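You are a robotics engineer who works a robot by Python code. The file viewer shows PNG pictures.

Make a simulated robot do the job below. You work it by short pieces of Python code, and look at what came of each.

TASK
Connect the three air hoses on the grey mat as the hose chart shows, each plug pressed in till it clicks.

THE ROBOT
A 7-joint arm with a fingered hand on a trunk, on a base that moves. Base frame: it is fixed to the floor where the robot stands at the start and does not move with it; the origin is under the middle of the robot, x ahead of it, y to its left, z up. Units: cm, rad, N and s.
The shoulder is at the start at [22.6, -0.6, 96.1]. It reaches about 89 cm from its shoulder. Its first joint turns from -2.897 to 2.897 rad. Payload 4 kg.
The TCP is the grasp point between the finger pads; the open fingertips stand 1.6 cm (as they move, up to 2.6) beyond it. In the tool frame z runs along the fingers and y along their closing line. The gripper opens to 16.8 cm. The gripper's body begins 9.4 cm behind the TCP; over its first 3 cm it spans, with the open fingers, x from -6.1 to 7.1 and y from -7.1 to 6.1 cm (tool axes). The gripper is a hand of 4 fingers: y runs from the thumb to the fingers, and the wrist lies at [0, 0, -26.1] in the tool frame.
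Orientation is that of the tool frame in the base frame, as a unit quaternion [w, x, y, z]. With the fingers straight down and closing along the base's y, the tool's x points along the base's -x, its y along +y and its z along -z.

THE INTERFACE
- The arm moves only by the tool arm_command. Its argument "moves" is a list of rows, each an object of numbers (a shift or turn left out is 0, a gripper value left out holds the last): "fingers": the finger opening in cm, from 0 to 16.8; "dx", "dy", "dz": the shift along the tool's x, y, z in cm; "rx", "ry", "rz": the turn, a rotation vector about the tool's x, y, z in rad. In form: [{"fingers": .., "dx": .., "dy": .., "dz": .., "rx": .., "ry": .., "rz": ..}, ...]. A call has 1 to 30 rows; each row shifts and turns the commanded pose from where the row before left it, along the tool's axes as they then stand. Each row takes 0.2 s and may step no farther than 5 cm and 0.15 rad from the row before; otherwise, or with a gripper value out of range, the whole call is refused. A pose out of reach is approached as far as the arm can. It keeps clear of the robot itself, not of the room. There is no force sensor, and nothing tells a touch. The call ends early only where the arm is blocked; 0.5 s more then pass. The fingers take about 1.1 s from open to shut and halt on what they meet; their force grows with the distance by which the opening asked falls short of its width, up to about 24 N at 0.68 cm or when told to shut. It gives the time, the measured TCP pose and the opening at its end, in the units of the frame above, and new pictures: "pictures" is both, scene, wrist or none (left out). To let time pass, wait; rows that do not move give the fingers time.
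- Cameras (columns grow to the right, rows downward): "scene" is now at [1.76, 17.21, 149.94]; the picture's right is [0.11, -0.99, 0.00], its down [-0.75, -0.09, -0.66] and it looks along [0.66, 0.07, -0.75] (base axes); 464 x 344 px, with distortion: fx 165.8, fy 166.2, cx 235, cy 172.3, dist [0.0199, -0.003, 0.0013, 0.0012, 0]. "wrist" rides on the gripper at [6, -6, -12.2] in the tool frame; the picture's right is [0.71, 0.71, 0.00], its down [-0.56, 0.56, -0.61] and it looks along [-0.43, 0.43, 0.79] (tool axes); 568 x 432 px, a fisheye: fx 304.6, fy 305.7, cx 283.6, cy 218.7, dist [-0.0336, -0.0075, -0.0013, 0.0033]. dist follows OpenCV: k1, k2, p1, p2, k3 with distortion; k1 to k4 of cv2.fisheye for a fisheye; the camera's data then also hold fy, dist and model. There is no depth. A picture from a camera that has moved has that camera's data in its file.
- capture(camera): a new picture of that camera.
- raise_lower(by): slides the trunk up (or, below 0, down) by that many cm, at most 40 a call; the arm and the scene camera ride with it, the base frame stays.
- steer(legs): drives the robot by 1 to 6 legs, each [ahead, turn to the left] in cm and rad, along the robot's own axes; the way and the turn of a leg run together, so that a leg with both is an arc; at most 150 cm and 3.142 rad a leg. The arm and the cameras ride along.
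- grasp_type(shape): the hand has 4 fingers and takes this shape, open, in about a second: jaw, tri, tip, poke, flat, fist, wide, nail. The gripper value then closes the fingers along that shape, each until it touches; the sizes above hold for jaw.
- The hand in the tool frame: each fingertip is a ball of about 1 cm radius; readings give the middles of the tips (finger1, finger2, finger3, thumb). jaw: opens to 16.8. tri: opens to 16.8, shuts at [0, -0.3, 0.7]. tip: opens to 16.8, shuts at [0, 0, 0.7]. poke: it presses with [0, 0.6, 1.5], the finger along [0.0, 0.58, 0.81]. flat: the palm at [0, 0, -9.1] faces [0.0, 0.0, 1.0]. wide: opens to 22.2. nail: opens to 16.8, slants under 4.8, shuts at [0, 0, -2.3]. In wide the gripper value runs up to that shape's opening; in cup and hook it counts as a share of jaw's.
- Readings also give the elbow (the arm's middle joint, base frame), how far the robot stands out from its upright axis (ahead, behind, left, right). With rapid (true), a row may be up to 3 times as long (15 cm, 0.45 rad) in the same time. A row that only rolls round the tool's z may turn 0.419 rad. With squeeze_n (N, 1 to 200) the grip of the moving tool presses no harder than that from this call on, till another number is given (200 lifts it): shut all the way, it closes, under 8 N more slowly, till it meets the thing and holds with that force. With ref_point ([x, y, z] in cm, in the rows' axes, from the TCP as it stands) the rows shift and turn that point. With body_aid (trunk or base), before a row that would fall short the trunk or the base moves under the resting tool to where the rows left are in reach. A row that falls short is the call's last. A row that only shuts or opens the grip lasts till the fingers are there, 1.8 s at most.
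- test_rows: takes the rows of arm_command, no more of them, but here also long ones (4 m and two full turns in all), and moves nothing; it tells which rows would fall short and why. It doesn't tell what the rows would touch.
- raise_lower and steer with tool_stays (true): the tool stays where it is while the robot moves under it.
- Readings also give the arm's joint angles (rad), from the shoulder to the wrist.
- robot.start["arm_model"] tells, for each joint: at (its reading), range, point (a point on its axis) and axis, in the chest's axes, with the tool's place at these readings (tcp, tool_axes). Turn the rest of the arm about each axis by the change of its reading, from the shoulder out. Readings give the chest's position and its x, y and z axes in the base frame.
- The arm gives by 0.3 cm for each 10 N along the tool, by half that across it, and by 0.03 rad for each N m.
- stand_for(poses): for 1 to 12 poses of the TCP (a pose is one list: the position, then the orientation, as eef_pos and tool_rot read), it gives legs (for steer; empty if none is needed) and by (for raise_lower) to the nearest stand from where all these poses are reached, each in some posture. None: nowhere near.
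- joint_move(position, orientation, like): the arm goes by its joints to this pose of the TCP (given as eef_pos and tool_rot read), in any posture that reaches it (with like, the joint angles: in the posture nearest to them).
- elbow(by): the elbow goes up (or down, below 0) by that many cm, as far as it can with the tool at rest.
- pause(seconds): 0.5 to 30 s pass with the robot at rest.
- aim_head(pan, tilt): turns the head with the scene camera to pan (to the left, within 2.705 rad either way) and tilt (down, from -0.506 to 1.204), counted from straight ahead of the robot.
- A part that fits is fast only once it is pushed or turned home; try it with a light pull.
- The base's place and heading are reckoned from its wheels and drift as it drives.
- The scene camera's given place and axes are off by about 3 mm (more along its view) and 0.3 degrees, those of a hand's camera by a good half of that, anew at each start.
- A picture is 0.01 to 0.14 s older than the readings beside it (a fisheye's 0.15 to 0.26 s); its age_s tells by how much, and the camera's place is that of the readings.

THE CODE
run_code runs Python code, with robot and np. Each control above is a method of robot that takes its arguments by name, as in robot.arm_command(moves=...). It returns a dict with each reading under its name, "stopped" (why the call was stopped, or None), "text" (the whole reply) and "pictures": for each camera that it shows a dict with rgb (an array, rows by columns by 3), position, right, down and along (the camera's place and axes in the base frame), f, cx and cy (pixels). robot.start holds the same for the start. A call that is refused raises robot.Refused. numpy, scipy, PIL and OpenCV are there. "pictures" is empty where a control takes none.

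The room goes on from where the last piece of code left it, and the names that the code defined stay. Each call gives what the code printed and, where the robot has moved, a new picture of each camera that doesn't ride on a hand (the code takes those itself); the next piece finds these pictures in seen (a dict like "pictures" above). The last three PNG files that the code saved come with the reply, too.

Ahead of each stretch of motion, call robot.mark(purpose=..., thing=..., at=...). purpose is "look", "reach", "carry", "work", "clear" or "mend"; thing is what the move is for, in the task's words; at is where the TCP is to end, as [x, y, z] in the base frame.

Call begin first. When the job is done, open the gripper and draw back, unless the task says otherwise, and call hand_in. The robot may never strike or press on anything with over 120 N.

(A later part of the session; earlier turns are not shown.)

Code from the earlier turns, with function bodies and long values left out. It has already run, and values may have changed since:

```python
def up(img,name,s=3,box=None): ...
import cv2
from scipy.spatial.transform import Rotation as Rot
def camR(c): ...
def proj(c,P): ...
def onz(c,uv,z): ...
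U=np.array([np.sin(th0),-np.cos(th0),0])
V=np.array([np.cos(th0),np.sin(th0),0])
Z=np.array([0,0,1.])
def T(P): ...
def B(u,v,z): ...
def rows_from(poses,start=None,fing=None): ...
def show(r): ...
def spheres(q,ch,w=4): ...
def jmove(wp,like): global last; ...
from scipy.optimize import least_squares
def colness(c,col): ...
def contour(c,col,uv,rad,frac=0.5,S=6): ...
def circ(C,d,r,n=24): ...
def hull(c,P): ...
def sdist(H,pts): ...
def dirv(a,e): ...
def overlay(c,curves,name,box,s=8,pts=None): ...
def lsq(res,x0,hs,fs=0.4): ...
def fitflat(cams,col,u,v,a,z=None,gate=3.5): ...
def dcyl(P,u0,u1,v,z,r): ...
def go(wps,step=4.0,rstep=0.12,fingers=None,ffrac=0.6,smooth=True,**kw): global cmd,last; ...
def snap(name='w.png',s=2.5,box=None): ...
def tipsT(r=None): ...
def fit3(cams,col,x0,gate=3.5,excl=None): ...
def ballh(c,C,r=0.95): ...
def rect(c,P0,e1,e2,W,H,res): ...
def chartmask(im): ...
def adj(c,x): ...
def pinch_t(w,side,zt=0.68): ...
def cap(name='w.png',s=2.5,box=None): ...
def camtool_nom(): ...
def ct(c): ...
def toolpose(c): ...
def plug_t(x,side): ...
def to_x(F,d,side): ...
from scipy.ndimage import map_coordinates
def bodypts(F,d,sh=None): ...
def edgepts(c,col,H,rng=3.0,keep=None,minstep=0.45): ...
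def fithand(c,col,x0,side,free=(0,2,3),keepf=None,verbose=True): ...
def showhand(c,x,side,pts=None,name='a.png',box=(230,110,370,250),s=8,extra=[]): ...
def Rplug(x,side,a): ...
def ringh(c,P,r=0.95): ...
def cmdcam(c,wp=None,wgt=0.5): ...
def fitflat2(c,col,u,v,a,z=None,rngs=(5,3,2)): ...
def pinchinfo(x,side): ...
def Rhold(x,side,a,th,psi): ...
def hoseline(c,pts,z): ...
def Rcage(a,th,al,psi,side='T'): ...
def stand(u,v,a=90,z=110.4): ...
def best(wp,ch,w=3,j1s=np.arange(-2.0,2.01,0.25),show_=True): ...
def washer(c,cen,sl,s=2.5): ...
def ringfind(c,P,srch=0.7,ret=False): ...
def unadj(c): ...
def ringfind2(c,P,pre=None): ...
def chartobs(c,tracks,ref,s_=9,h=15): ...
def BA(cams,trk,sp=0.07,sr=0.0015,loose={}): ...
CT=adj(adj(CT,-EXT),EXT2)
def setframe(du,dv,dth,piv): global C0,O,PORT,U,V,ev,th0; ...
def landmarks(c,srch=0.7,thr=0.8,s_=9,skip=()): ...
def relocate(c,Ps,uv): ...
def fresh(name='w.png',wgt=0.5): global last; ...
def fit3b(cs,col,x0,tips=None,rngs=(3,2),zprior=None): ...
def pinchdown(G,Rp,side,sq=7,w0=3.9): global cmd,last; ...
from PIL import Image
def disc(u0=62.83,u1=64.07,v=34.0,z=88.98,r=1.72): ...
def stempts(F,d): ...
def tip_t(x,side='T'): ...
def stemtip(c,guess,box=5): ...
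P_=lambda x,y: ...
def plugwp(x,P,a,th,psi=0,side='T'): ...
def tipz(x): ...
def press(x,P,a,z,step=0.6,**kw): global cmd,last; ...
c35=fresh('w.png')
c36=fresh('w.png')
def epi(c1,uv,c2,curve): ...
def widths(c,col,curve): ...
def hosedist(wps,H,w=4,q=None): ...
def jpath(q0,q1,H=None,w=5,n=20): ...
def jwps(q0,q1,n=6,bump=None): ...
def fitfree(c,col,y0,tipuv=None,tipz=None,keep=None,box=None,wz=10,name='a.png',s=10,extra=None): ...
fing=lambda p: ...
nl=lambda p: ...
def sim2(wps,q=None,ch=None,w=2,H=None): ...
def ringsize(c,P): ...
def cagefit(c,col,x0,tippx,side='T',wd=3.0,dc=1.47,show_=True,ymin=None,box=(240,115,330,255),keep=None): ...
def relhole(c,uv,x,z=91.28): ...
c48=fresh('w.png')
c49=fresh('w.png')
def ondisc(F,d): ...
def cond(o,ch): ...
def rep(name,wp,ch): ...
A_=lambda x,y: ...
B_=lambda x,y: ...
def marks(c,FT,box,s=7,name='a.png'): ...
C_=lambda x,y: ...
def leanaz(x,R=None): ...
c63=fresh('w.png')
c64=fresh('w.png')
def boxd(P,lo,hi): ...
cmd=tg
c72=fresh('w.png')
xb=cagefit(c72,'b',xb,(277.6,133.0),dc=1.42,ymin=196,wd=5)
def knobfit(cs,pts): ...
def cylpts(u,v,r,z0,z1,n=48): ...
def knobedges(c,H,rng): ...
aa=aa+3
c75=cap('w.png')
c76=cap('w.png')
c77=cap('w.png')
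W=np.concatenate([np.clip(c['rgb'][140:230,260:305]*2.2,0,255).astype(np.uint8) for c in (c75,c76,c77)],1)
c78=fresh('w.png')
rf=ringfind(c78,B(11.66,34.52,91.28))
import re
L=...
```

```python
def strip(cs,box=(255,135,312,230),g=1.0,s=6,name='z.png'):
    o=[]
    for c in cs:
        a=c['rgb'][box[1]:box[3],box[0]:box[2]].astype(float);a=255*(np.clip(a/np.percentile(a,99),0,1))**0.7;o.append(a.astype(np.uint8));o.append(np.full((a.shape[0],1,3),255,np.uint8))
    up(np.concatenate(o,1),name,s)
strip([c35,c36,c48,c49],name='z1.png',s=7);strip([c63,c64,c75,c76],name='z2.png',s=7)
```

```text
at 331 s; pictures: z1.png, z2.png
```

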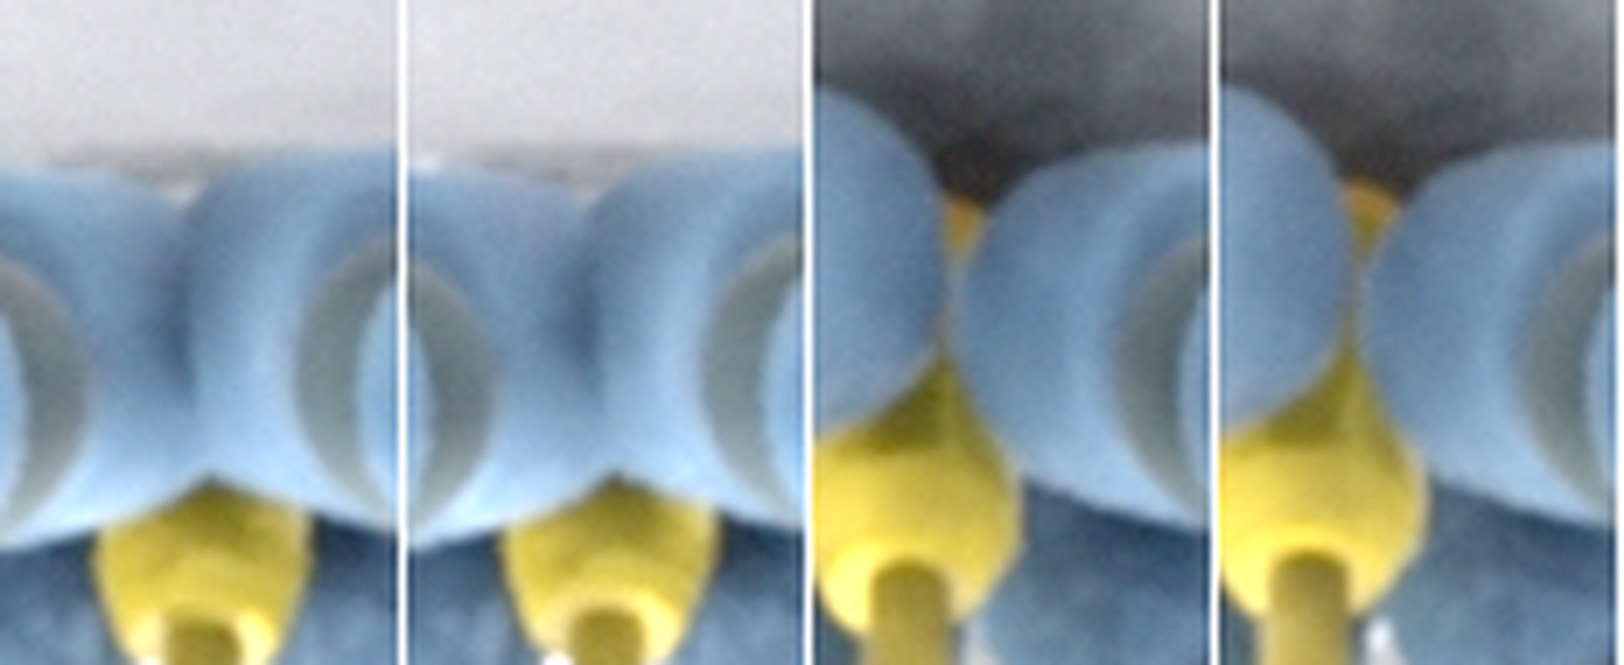

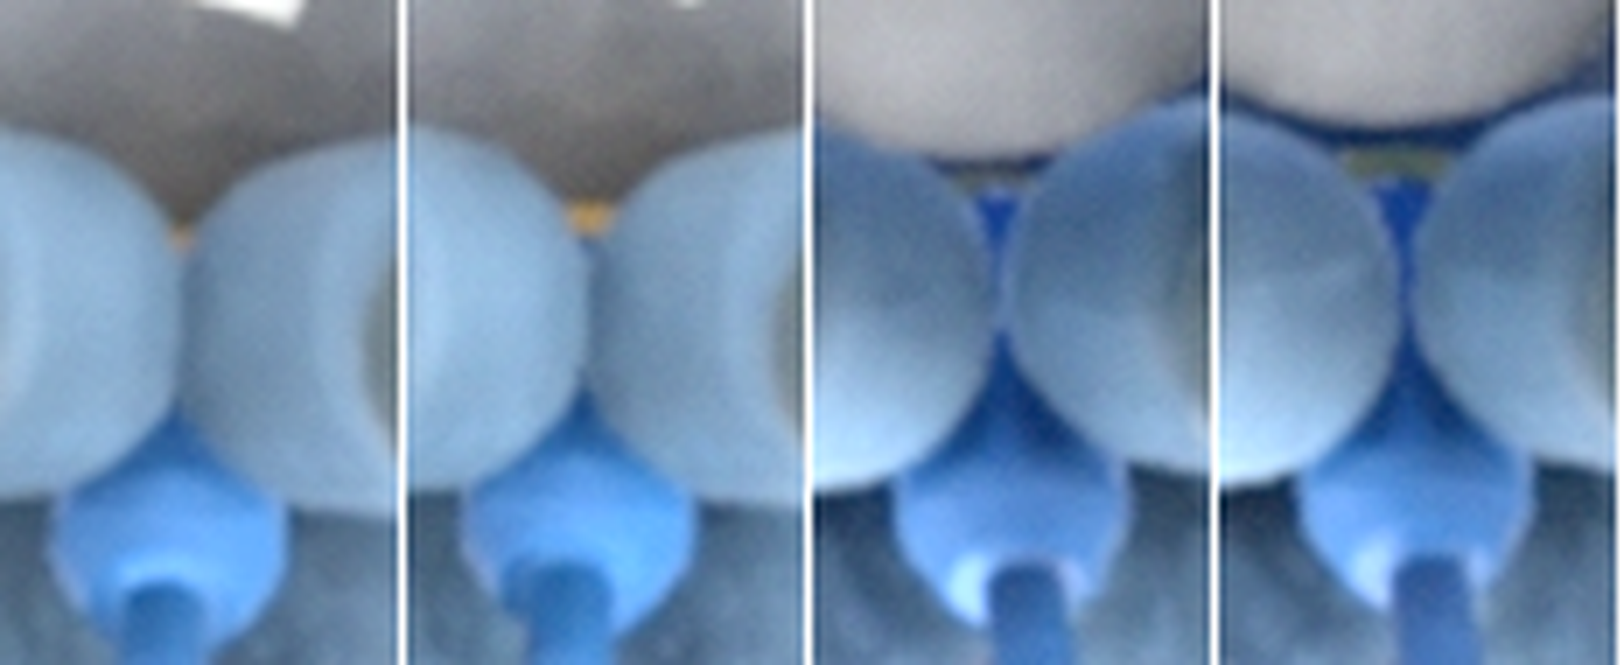

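```python
xb=cagefit(c78,'b',xb,(277.1,134.3),dc=1.42,ymin=196,wd=5,show_=False)
d=relhole(c78,rf[0],xb);aa=leanaz(xb);t0=T(cmd[0]+cmd[1]@tip_t(xb));tb=(t0[0]+d[0],t0[1]+d[1]);print(aa,tb)
robot.mark(purpose='work',thing='press the blue plug into regulator AIR',at=[float(v) for v in plugwp(xb,B(tb[0],tb[1],88.45),aa,90)[0]])
e=press(xb,tb,aa,89.3)
c79=cap('w.png')
e=press(xb,tb,aa,87.0,step=0.5)
c80=cap('w.png')
strip([c75,c79,c80],s=8)
```

```text
x [ 0.63 -0.08  2.06 72.16 -3.93 -0.71  1.36] dist [1.37 1.43 1.3  1.34] behind front [1.28 1.83 1.74 1.49] tip [ 0.87 -1.26  4.77] res 0.12309062906488488
tip [11.65 34.47 92.11] hole [11.66 34.43 91.28] diff [ 0.01 -0.04 -0.83]
-173.5168839400544 (np.float64(11.654414194411775), np.float64(34.460792805109406))
z 89.3 tip [11.61 34.39 89.8 ] err [-0.06 -0.08  0.5 ] [-2. -2. -1.] None [[1.52, 0.03, 0.67], [0.02, 1.35, 0.72], [-1.18, -0.04, 0.64], [0.05, -1.4, 0.31]]
z 87.0 tip [11.61 34.68 88.59] err [-0.09  0.15  1.59] [ -4. -15.  -4.] None [[1.52, 0.03, 0.67], [0.02, 1.35, 0.72], [-1.18, -0.04, 0.64], [0.05, -1.4, 0.31]]
at 334 s; pictures: scene, w.png, z.png
```

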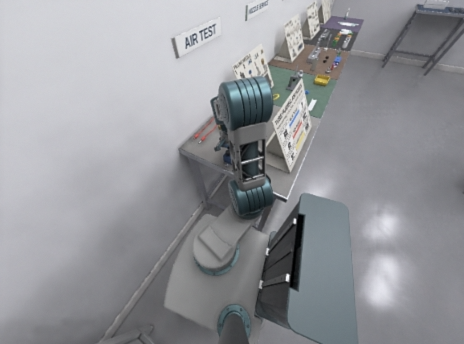

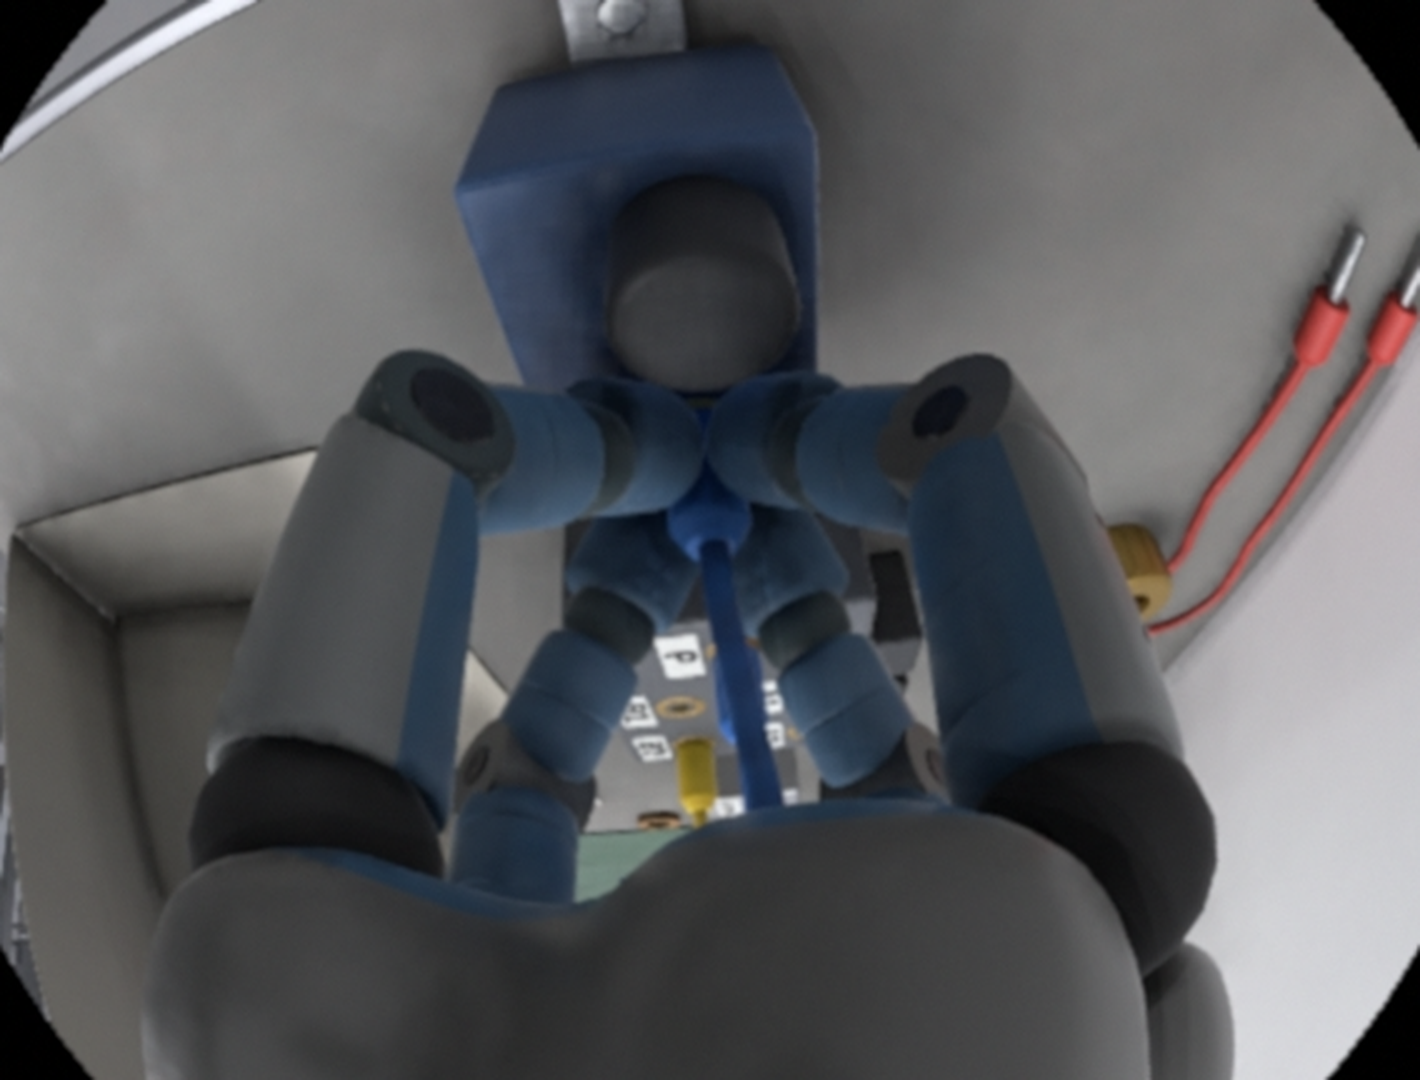

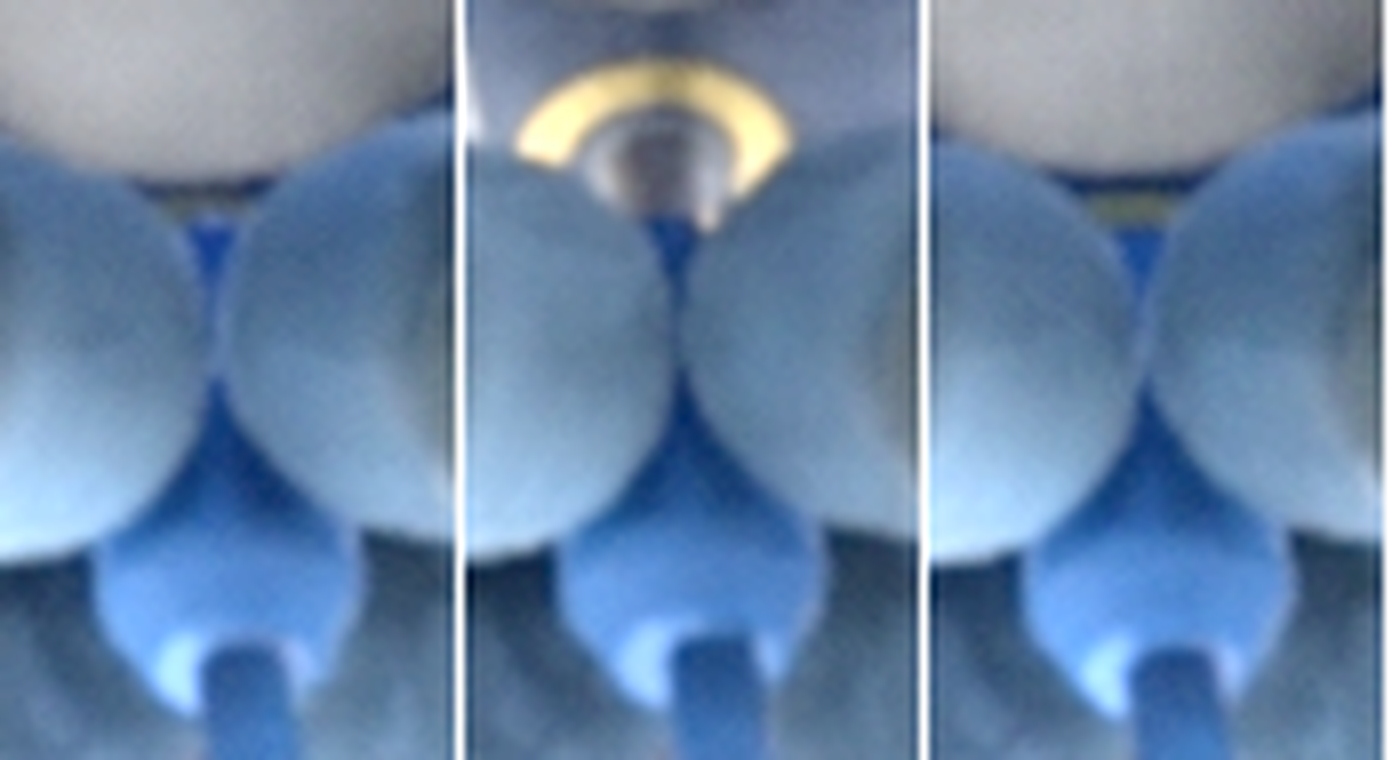

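```python
robot.mark(purpose='work',thing='light pull on the blue plug in AIR',at=[float(v) for v in plugwp(xb,B(tb[0],tb[1],88.8),aa,90)[0]])
e=press(xb,(11.63,34.52),aa,89.25)
c81=cap('w.png')
e=press(xb,(11.63,34.52),aa,89.55)
c82=cap('w.png')
strip([c80,c81,c82],s=8)
```

```text
z 89.25 tip [11.68 34.51 88.63] err [ 0.09  0.   -0.62] [ 7.  6. -1.] None [[1.52, 0.03, 0.67], [0.02, 1.35, 0.72], [-1.18, -0.04, 0.64], [0.05, -1.4, 0.31]]
z 89.55 tip [11.56 34.37 88.93] err [-0.02 -0.13 -0.62] [ 7.  6. -1.] None [[1.52, 0.03, 0.67], [0.02, 1.35, 0.72], [-1.18, -0.04, 0.64], [0.05, -1.4, 0.31]]
at 336 s; pictures: scene, w.png, z.png
```

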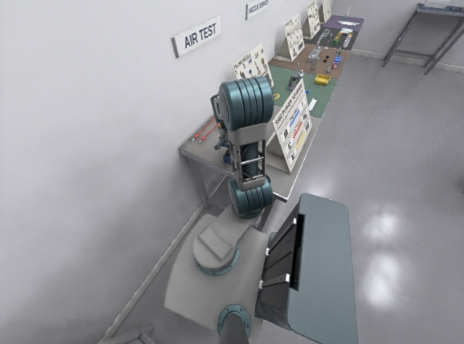

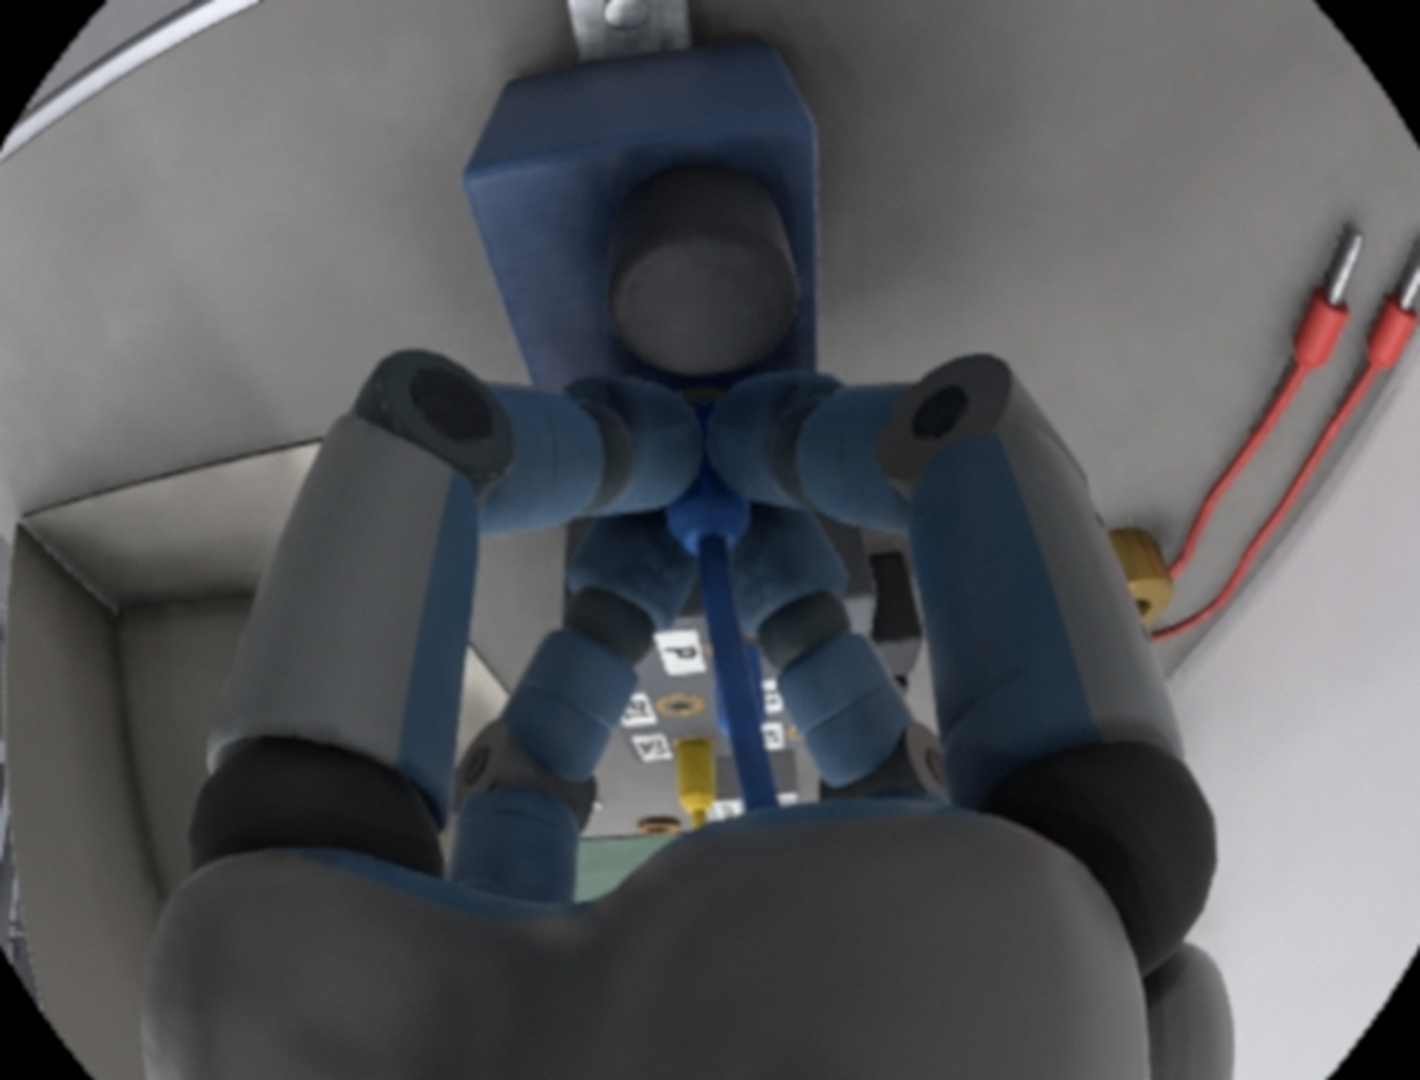

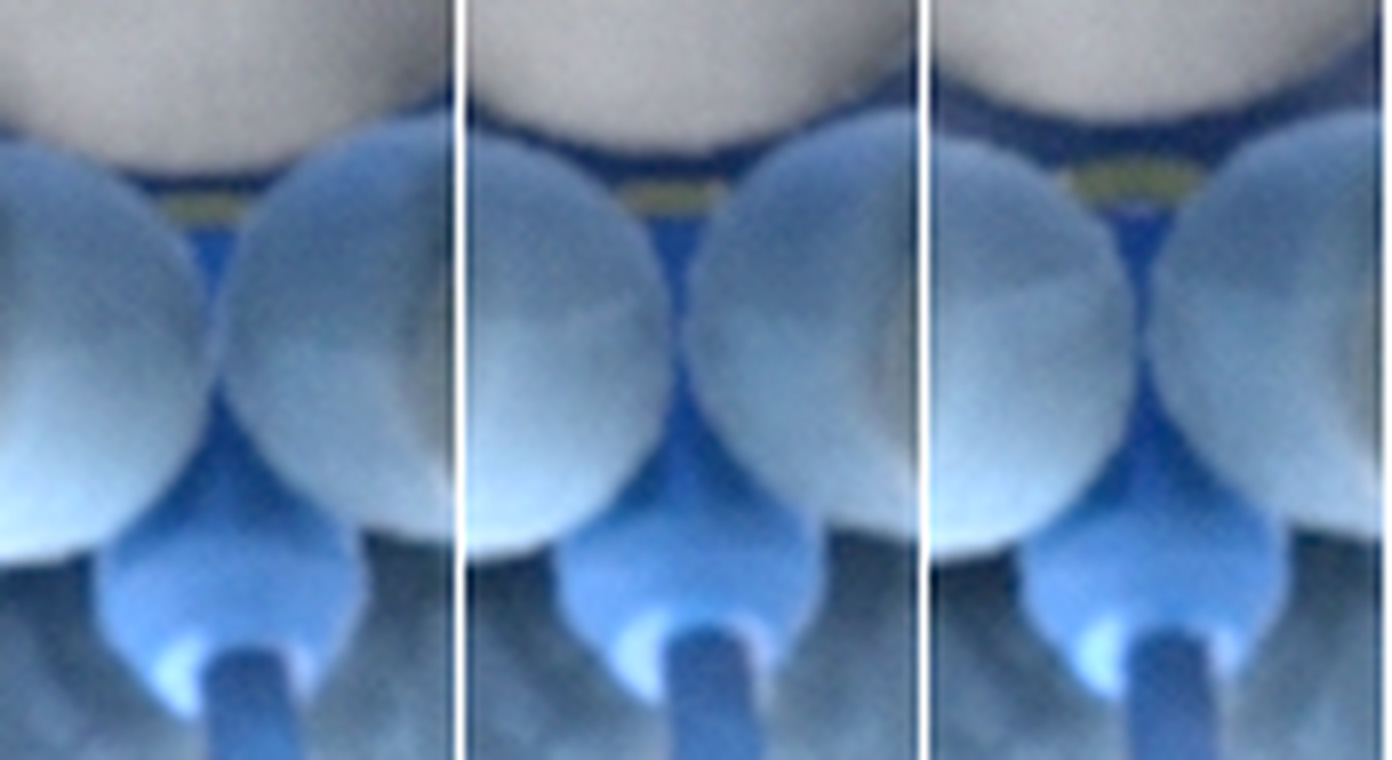

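```python
def track(c0,c1,P,win=17):
    "3D points P seen in c0 -> pixels in c1 by local template alignment"
    g0=cv2.cvtColor(c0['rgb'],cv2.COLOR_RGB2GRAY).astype(np.float32);g1=cv2.cvtColor(c1['rgb'],cv2.COLOR_RGB2GRAY).astype(np.float32);out=[]
    for p,rad in P:
        xs=np.linspace(-rad,rad,31);XX,YY=np.meshgrid(xs,xs);Q=p+XX.reshape(-1,1)*U+YY.reshape(-1,1)*V
        a=proj(c0,Q);b=proj(c1,Q);t=map_coordinates(g0,[a[:,1],a[:,0]],order=1);t=(t-t.mean())/t.std()
        def f(d):
            v=map_coordinates(g1,[b[:,1]+d[1],b[:,0]+d[0]],order=1,mode='nearest');return (v-v.mean())/(v.std()+1e-6)-t
        d0=min(((x,y) for x in range(-6,7) for y in range(-6,7)),key=lambda d:(f(d)**2).sum())
        s_=least_squares(f,np.array(d0,float)+1e-3,jac=lambda d:np.array([(f(d+h)-f(d-h))/0.4 for h in np.eye(2)*.2]).T);out.append(np.r_[proj(c1,p)+s_.x,np.mean(s_.fun**2)])
    return np.array(out)
ref=c81
im=Image.fromarray(ref['rgb']).resize((1420,1080));im.save('w.png')
feat=[((187,73),91.3,0.6),((325,52),91.3,0.6),((249,6),86.9,0.5),((541,97),87.0,0.8),((530,140),87.2,1.0),((553,140),87.2,0.9),((272,260),91.3,0.6),((272,282),91.3,0.9),((262,330),86.7,1.8),((128,176),86.6,1.0),((97,3),86.3,1.0)]
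P=[(onz(ref,np.array(p,float),z),r) for p,z,r in feat]
print(np.array([T(p) for p,r in P]))
def campose(c,uv,P,w):
    def res(x): return ((proj(adj(c,x),P)-uv)*w[:,None]).ravel()
    s_=least_squares(res,np.zeros(6),x_scale=[.1]*3+[.01]*3,loss='soft_l1',f_scale=0.4);return adj(c,s_.x),np.abs(s_.fun).mean()
def tcpof(c):
    Rc=camR(c)@camR(CT).T;return c['position']-Rc@CT['position'],Rc
for nm in ['c73','c74','c75','c76','c77','c78','c79','c80','c81','c82']:
    c=globals()[nm];tr=track(ref,c,P);w=(tr[:,2]<0.35)*1.0
    c2,r=campose(c,tr[:,:2],np.array([p for p,_ in P]),w);p,R=tcpof(c2)
    print(nm,int(w.sum()),'res %.2f'%r,'tcp',np.round(T(p),2),'tip',np.round(T(p+R@tip_t(xb)),2))
```

```text
[[ 5.02 31.14 91.3 ]
 [ 4.98 36.85 91.3 ]
 [ 3.7  33.85 86.9 ]
 [ 9.3  56.21 87.  ]
 [14.09 57.19 87.2 ]
 [13.94 61.11 87.2 ]
 [22.02 32.54 91.3 ]
 [26.62 31.92 91.3 ]
 [63.39 25.07 86.7 ]
 [14.63 21.88 86.6 ]
 [ 0.89 25.58 86.3 ]]
c73 6 res 0.32 tcp [11.58 34.38 97.14] tip [11.68 34.35 92.13]
c74 8 res 0.39 tcp [11.43 34.26 95.31] tip [11.55 34.28 90.3 ]
c75 9 res 0.14 tcp [11.42 34.3  93.62] tip [11.57 34.35 88.62]
c76 9 res 0.17 tcp [11.43 34.3  93.86] tip [11.51 34.31 88.85]
c77 8 res 0.20 tcp [11.45 34.3  94.22] tip [11.53 34.32 89.22]
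c78 6 res 0.17 tcp [11.46 34.34 97.26] tip [11.58 34.38 92.25]
c79 8 res 0.27 tcp [11.49 34.28 94.86] tip [11.55 34.34 89.85]
c80 9 res 0.14 tcp [11.47 34.28 93.59] tip [11.55 34.38 88.58]
c81 9 res 0.00 tcp [11.48 34.27 93.7 ] tip [11.47 34.31 88.69]
c82 9 res 0.08 tcp [11.52 34.26 93.91] tip [11.51 34.31 88.9 ]
at 336 s; pictures: w.png
```

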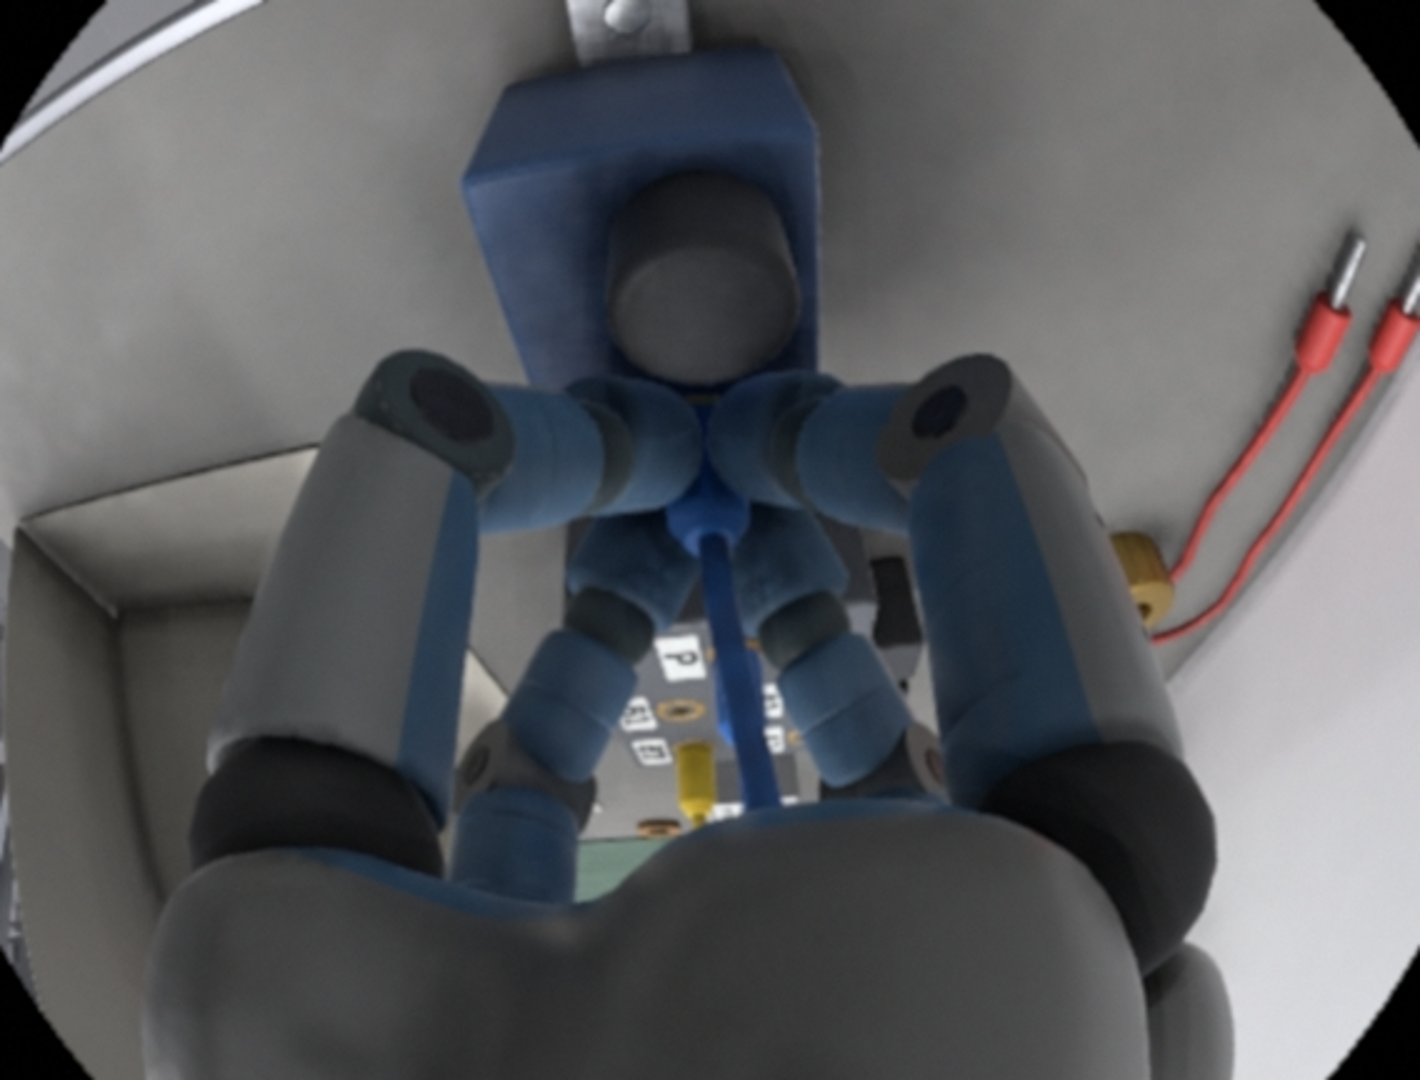

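```python
def vis(c,x=None,ref_=None,P_=None):
    P_=P_ or P;tr=track(ref_ or ref,c,P_);w=(tr[:,2]<0.35)*1.0
    c2,r=campose(c,tr[:,:2],np.array([p for p,_ in P_]),w);p,R=tcpof(c2);x=xb if x is None else x
    t=T(p+R@tip_t(x));tc=T(cmd[0]+cmd[1]@tip_t(x))
    print(int(w.sum()),'res %.2f'%r,'tip',np.round(t,2),'cmd',np.round(tc,2),'diff',np.round(t-tc,2),'rot',np.round(Rot.from_matrix(R@cmd[1].T).as_rotvec()*1000));return t
vis(c82)
e=press(xb,(11.60,34.45),aa,89.8)
c83=cap('w.png');vis(c83)
strip([c81,c82,c83],s=8)
```

```text
9 res 0.08 tip [11.51 34.31 88.9 ] cmd [11.63 34.52 89.55] diff [-0.12 -0.21 -0.65] rot [ 7.  7. -1.]
z 89.8 tip [11.58 34.38 89.24] err [ 0.02 -0.06 -0.56] [ 7.  6. -1.] None [[1.52, 0.03, 0.67], [0.02, 1.35, 0.72], [-1.18, -0.04, 0.64], [0.05, -1.4, 0.31]]
9 res 0.12 tip [11.48 34.29 89.2 ] cmd [11.6  34.45 89.8 ] diff [-0.12 -0.16 -0.6 ] rot [ 7.  5. -1.]
at 336 s; pictures: scene, w.png, z.png
```

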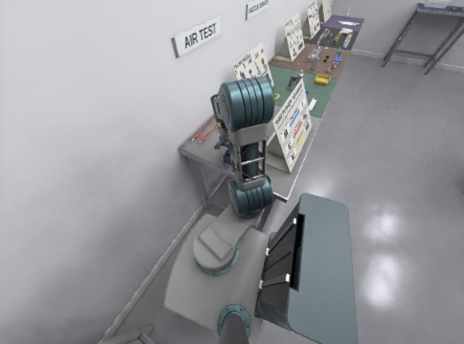

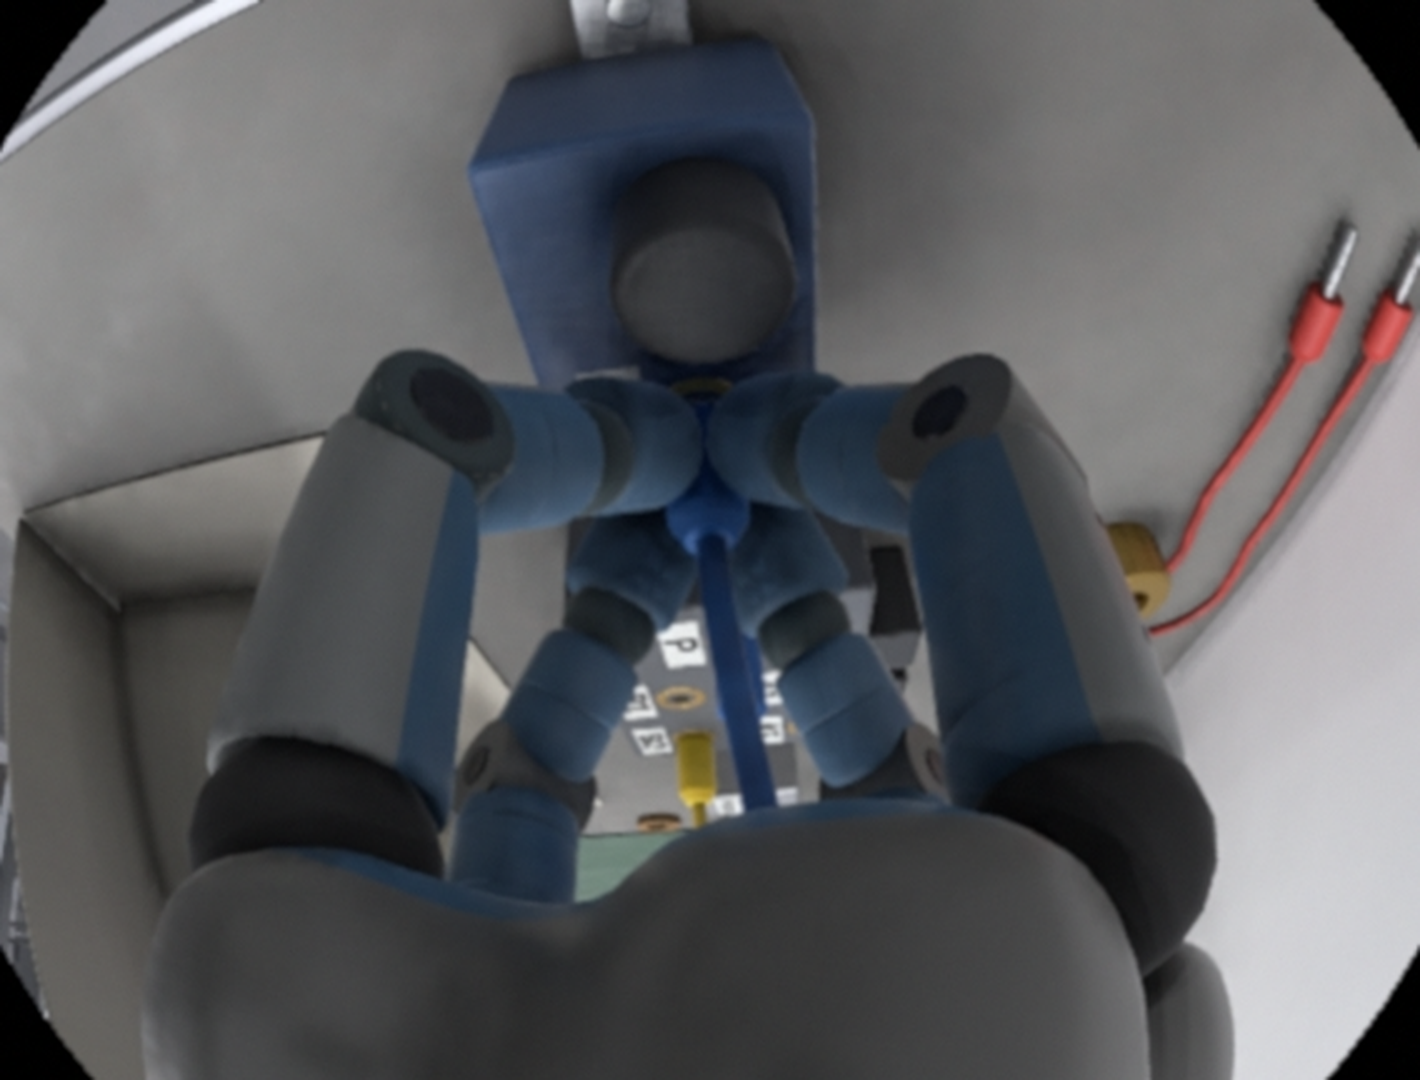

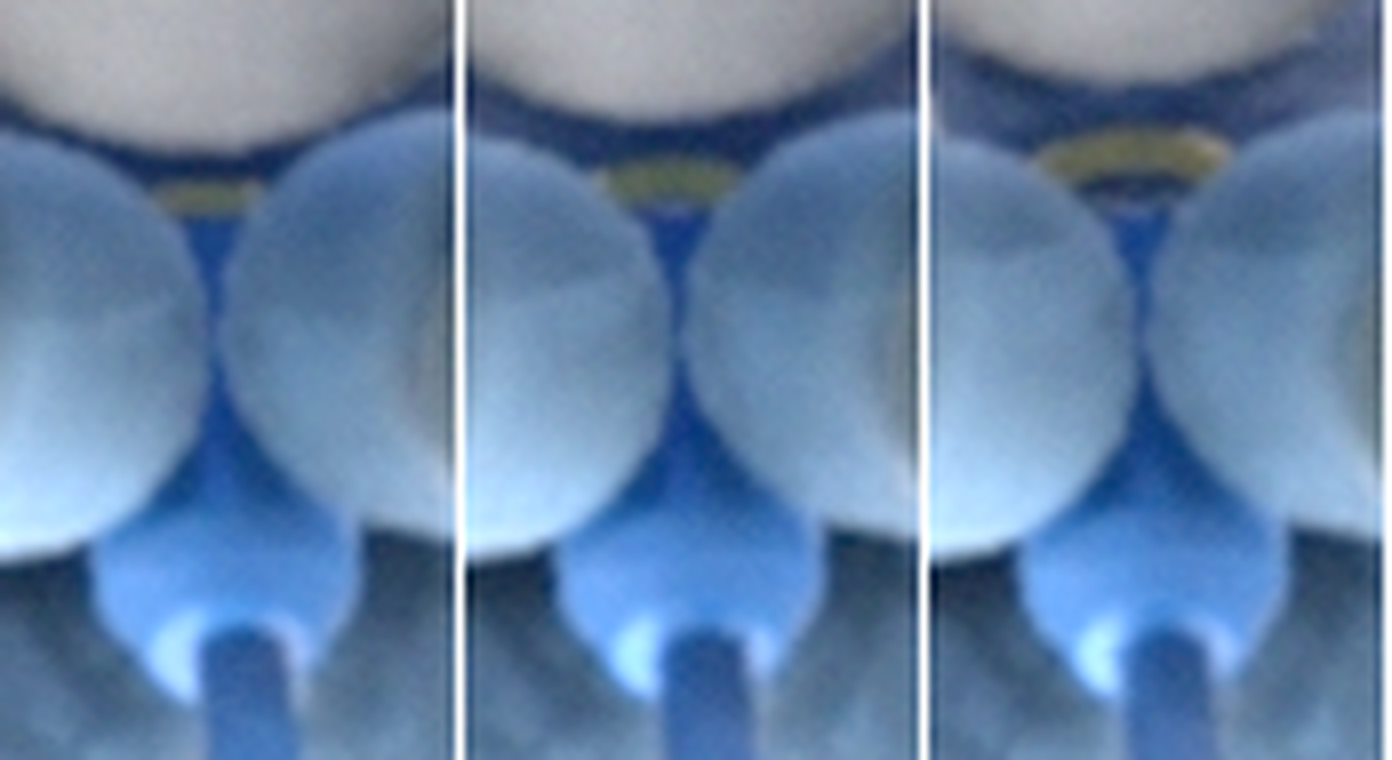

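```python
robot.mark(purpose='mend',thing='blue plug in AIR: ease the grip so that it stands straight',at=[float(v) for v in plugwp(xb,B(11.55,34.38,89.2),aa,90)[0]])
wp=plugwp(xb,B(11.55,34.38,89.2),aa,90)
last=robot.arm_command(moves=rows_from([wp],start=cmd)+[{'fingers':2.6}]);cmd=wp
show(last);print(last['fingertips'])
c84=cap('w.png');vis(c84);vis(c72)
strip([c83,c84],s=10)
```

```text
t 337.9 stopped None tcp [58.32 79.64 94.1 ] T [11.56 34.29 94.1 ] w 2.51 q [1.958, -1.051, 0.141, 2.19, 0.25, 0.557, 0.012] elbowT [-13.15  17.54 135.92] trunk [-58.8, 0.2]
[[2.17, -0.01, 0.62], [0.0, 2.09, 0.67], [-2.18, 0.02, 0.72], [-0.02, -1.95, 0.58]]
9 res 0.54 tip [11.57 34.13 89.14] cmd [11.55 34.38 89.2 ] diff [ 0.02 -0.25 -0.06] rot [-1. -3. -3.]
6 res 1.12 tip [11.74 34.05 93.93] cmd [11.55 34.38 89.2 ] diff [ 0.19 -0.33  4.73] rot [-38.   7. -53.]
at 338 s; pictures: scene, w.png, z.png
```

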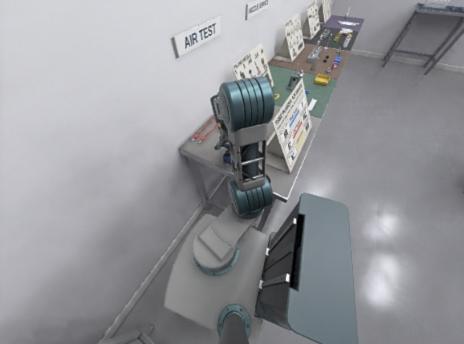

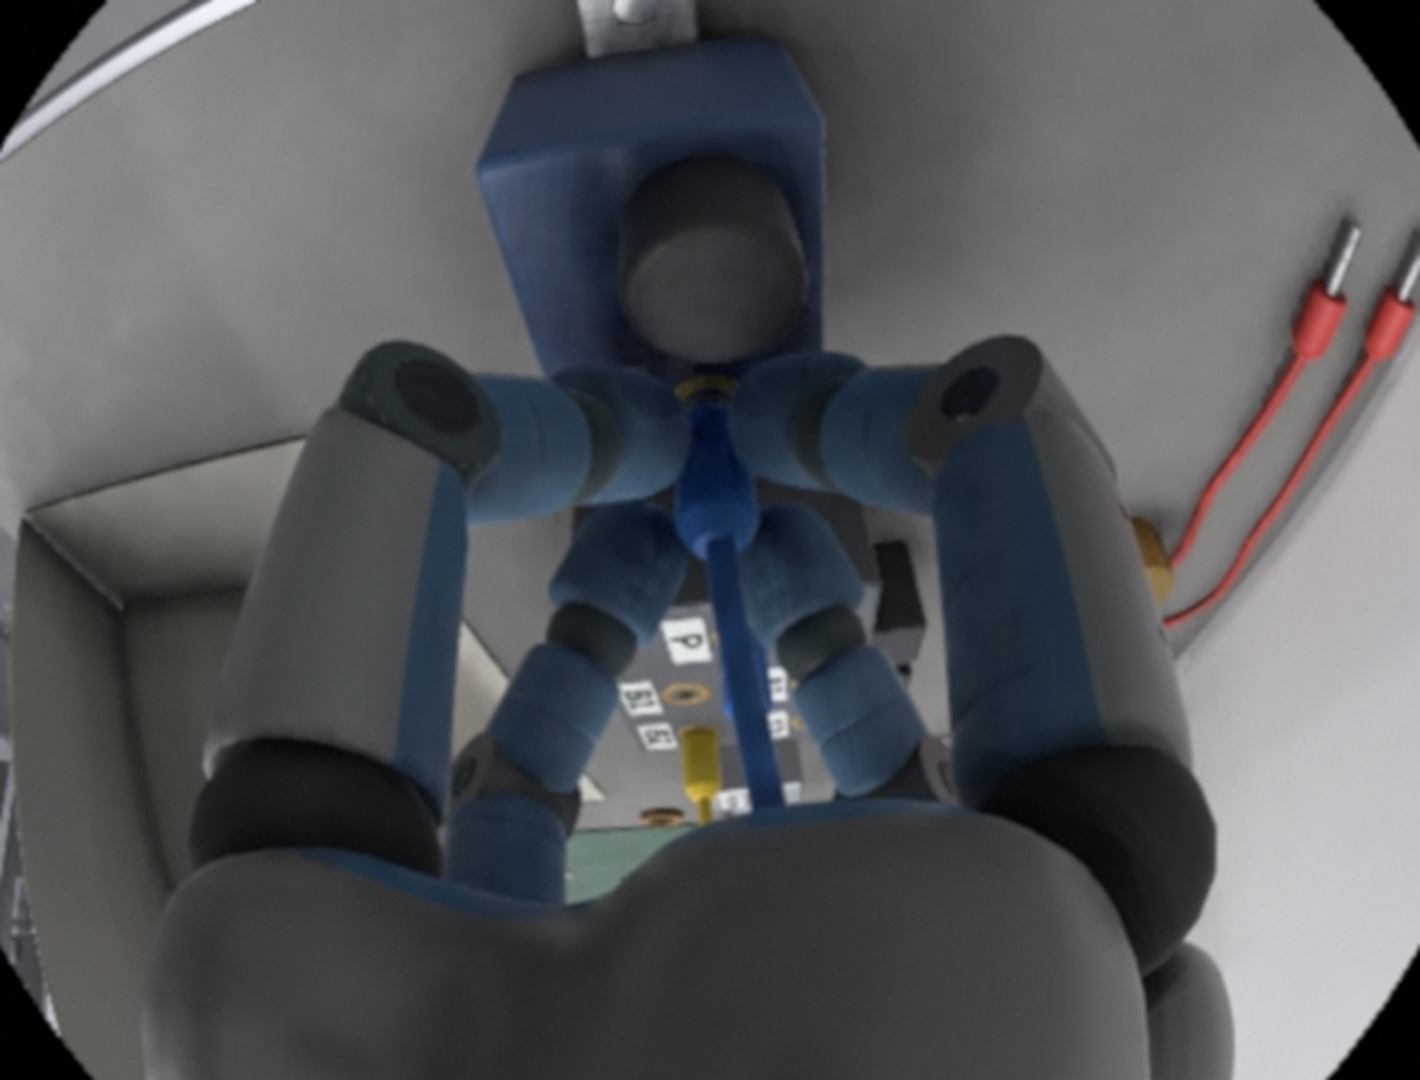

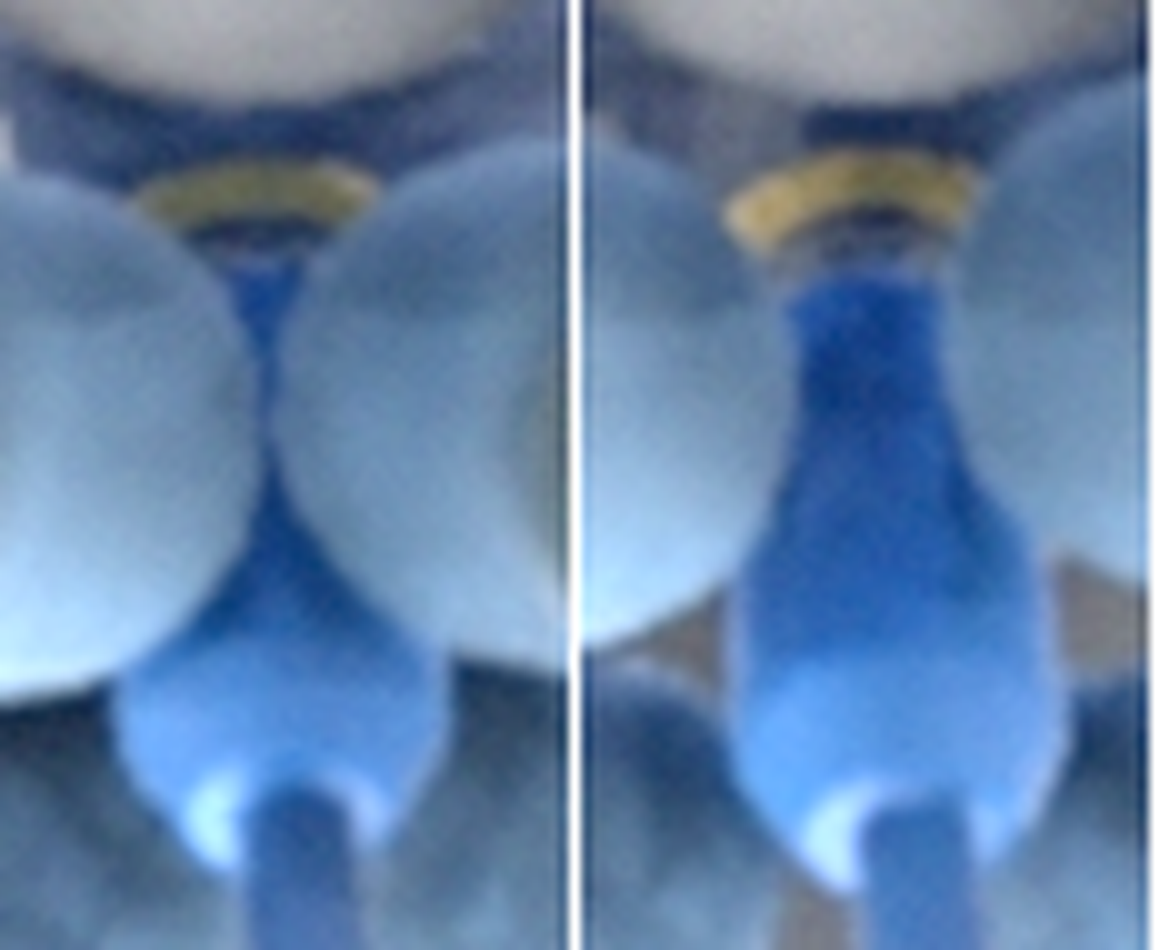

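```python
feat=[((187,73),91.3,0.6),((325,52),91.3,0.6),((249,6),86.9,0.5),((541,97),87.0,0.8),((530,140),87.2,1.0),((553,140),87.2,0.9),((272,262),91.3,0.5),((272,284),91.3,0.9),((262,331),86.7,1.8),((9,210),86.6,0.8),((277,300),91.6,0.9),((255,285),91.3,0.7),((203,35),86.6,0.5),((46,243),86.6,1.0)]
P=[(onz(ref,np.array(p,float),z),r) for p,z,r in feat]
def vis(c,x=None,ref_=None,P_=None,cm=None,verbose=False):
    P_=P_ or P;tr=track(ref_ or ref,c,P_);w=(tr[:,2]<0.3)*1.0;Q=np.array([p for p,_ in P_])
    for k in range(3):
        c2,r=campose(c,tr[:,:2],Q,w);e=np.linalg.norm(proj(c2,Q)-tr[:,:2],axis=1)*w
        if e.max()>0.7: w[e.argmax()]=0
        else: break
    p,R=tcpof(c2);x=xb if x is None else x;cm=cm or cmd
    t=T(p+R@tip_t(x));tc=T(cm[0]+cm[1]@tip_t(x))
    if verbose: print(np.round(e,2),np.round(tr[:,2],2))
    print(int(w.sum()),'res %.2f'%r,'tip',np.round(t,2),'cmd',np.round(tc,2),'diff',np.round(t-tc,2),'rot',np.round(Rot.from_matrix(R@cm[1].T).as_rotvec()*1000));return c2
V_={}
for nm in ['c79','c80','c81','c82','c83','c84']:
    print(nm,end=' ');V_[nm]=vis(globals()[nm],verbose=nm=='c84')
```

```text
c79 11 res 0.11 tip [11.57 34.35 89.81] cmd [11.55 34.38 89.2 ] diff [ 0.02 -0.03  0.61] rot [-4. -3. -2.]
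c80 13 res 0.14 tip [11.57 34.38 88.56] cmd [11.55 34.38 89.2 ] diff [ 0.02  0.   -0.64] rot [ -5. -11.  -3.]
c81 13 res 0.00 tip [11.47 34.31 88.69] cmd [11.55 34.38 89.2 ] diff [-0.08 -0.07 -0.51] rot [ 6.  6. -0.]
c82 13 res 0.12 tip [11.52 34.31 88.88] cmd [11.55 34.38 89.2 ] diff [-0.03 -0.07 -0.32] rot [ 6.  6. -0.]
c83 12 res 0.13 tip [11.49 34.29 89.19] cmd [11.55 34.38 89.2 ] diff [-0.06 -0.09 -0.01] rot [ 7.  5. -0.]
c84 [0.14 0.06 0.   0.06 0.38 0.16 0.2  0.14 0.49 0.09 0.23 0.   0.4  0.42] [0.01 0.08 1.   0.01 0.04 0.   0.1  0.06 0.06 0.01 0.03 0.55 0.01 0.05]
12 res 0.12 tip [11.54 34.12 89.19] cmd [11.55 34.38 89.2 ] diff [-0.01 -0.26 -0.01] rot [-1. -0. -3.]
at 338 s; pictures: none, as the robot has not moved
```

```python
cv=V_['c84'];cv8=vis(c78)
rf8=ringfind(cv8,B(11.6,34.35,91.28));print(rf8);rf9=ringfind(V_['c79'],B(11.6,34.35,91.28));print(rf9)
HO=B(11.6+rf8[2][0],34.35+rf8[2][1],91.28);print(T(HO))
def circ(c,Pc,r,n=60): an=np.linspace(0,2*np.pi,n);return proj(c,Pc+r*(np.cos(an)[:,None]*U+np.sin(an)[:,None]*V))
def gshow(cs,gs,HO,box=(255,138,315,232),s=9,name='z.png'):
    ims=[]
    for c,g in zip(cs,gs):
        cc=dict(c);a=c['rgb'].astype(float);cc['rgb']=(255*np.clip(a/np.percentile(a[box[1]:box[3],box[0]:box[2]],99),0,1)**0.7).astype(np.uint8)
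        ims.append(np.array(overlay(cc,[hull(c,bodypts(HO+g*Z,-Z)),circ(c,HO,0.97),circ(c,HO,0.57)],'tmp.jpg',box,s)))
    Image.fromarray(np.concatenate(ims,1)).save(name)
gshow([V_['c81'],V_['c83'],cv],[0,0.5,0.65],HO)
```

```text
8 res 0.09 tip [11.57 34.38 92.27] cmd [11.55 34.38 89.2 ] diff [0.02 0.   3.07] rot [-17.  -0.  -3.]
(array([275.66, 128.17]), 0.9005250334739685, array([ 0.11, -0.02]))
(array([278.6 , 153.45]), 0.5208151340484619, array([-0.03,  0.01]))
[11.71 34.33 91.28]
Traceback (most recent call last):
  File "code186", line 9, in gshow
    ims.append(np.array(overlay(cc,[hull(c,bodypts(HO+g*Z,-Z)),circ(c,HO,0.97),circ(c,HO,0.57)],'tmp.jpg',box,s)))
                                           ~~~~~~~^^^^^^^^^^^
  File "code37", line 6, in bodypts
    return np.r_[circ(F,d,rb-bv,48),circ(F-d*bv,d,rb,48),circ(F-d*(Lb-ch),d,rb,48),circ(F-d*Lb,d,rr,48)]
                 ~~~~^^^^^^^^^^^^^^
  File "code186", line 4, in circ
    def circ(c,Pc,r,n=60): an=np.linspace(0,2*np.pi,n);return proj(c,Pc+r*(np.cos(an)[:,None]*U+np.sin(an)[:,None]*V))
                                                              ~~~~^^^^^^^^^^^^^^^^^^^^^^^^^^^^^^^^^^^^^^^^^^^^^^^^^^^^
  File "code2", line 15, in proj
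    X=(P.reshape(-1,3)-c['position'])@camR(c)
                       ~^^^^^^^^^^^^
IndexError: only integers, slices (`:`), ellipsis (`...`), numpy.newaxis (`None`) and integer or boolean arrays are valid indices
at 338 s; pictures: none, as the robot has not moved
```

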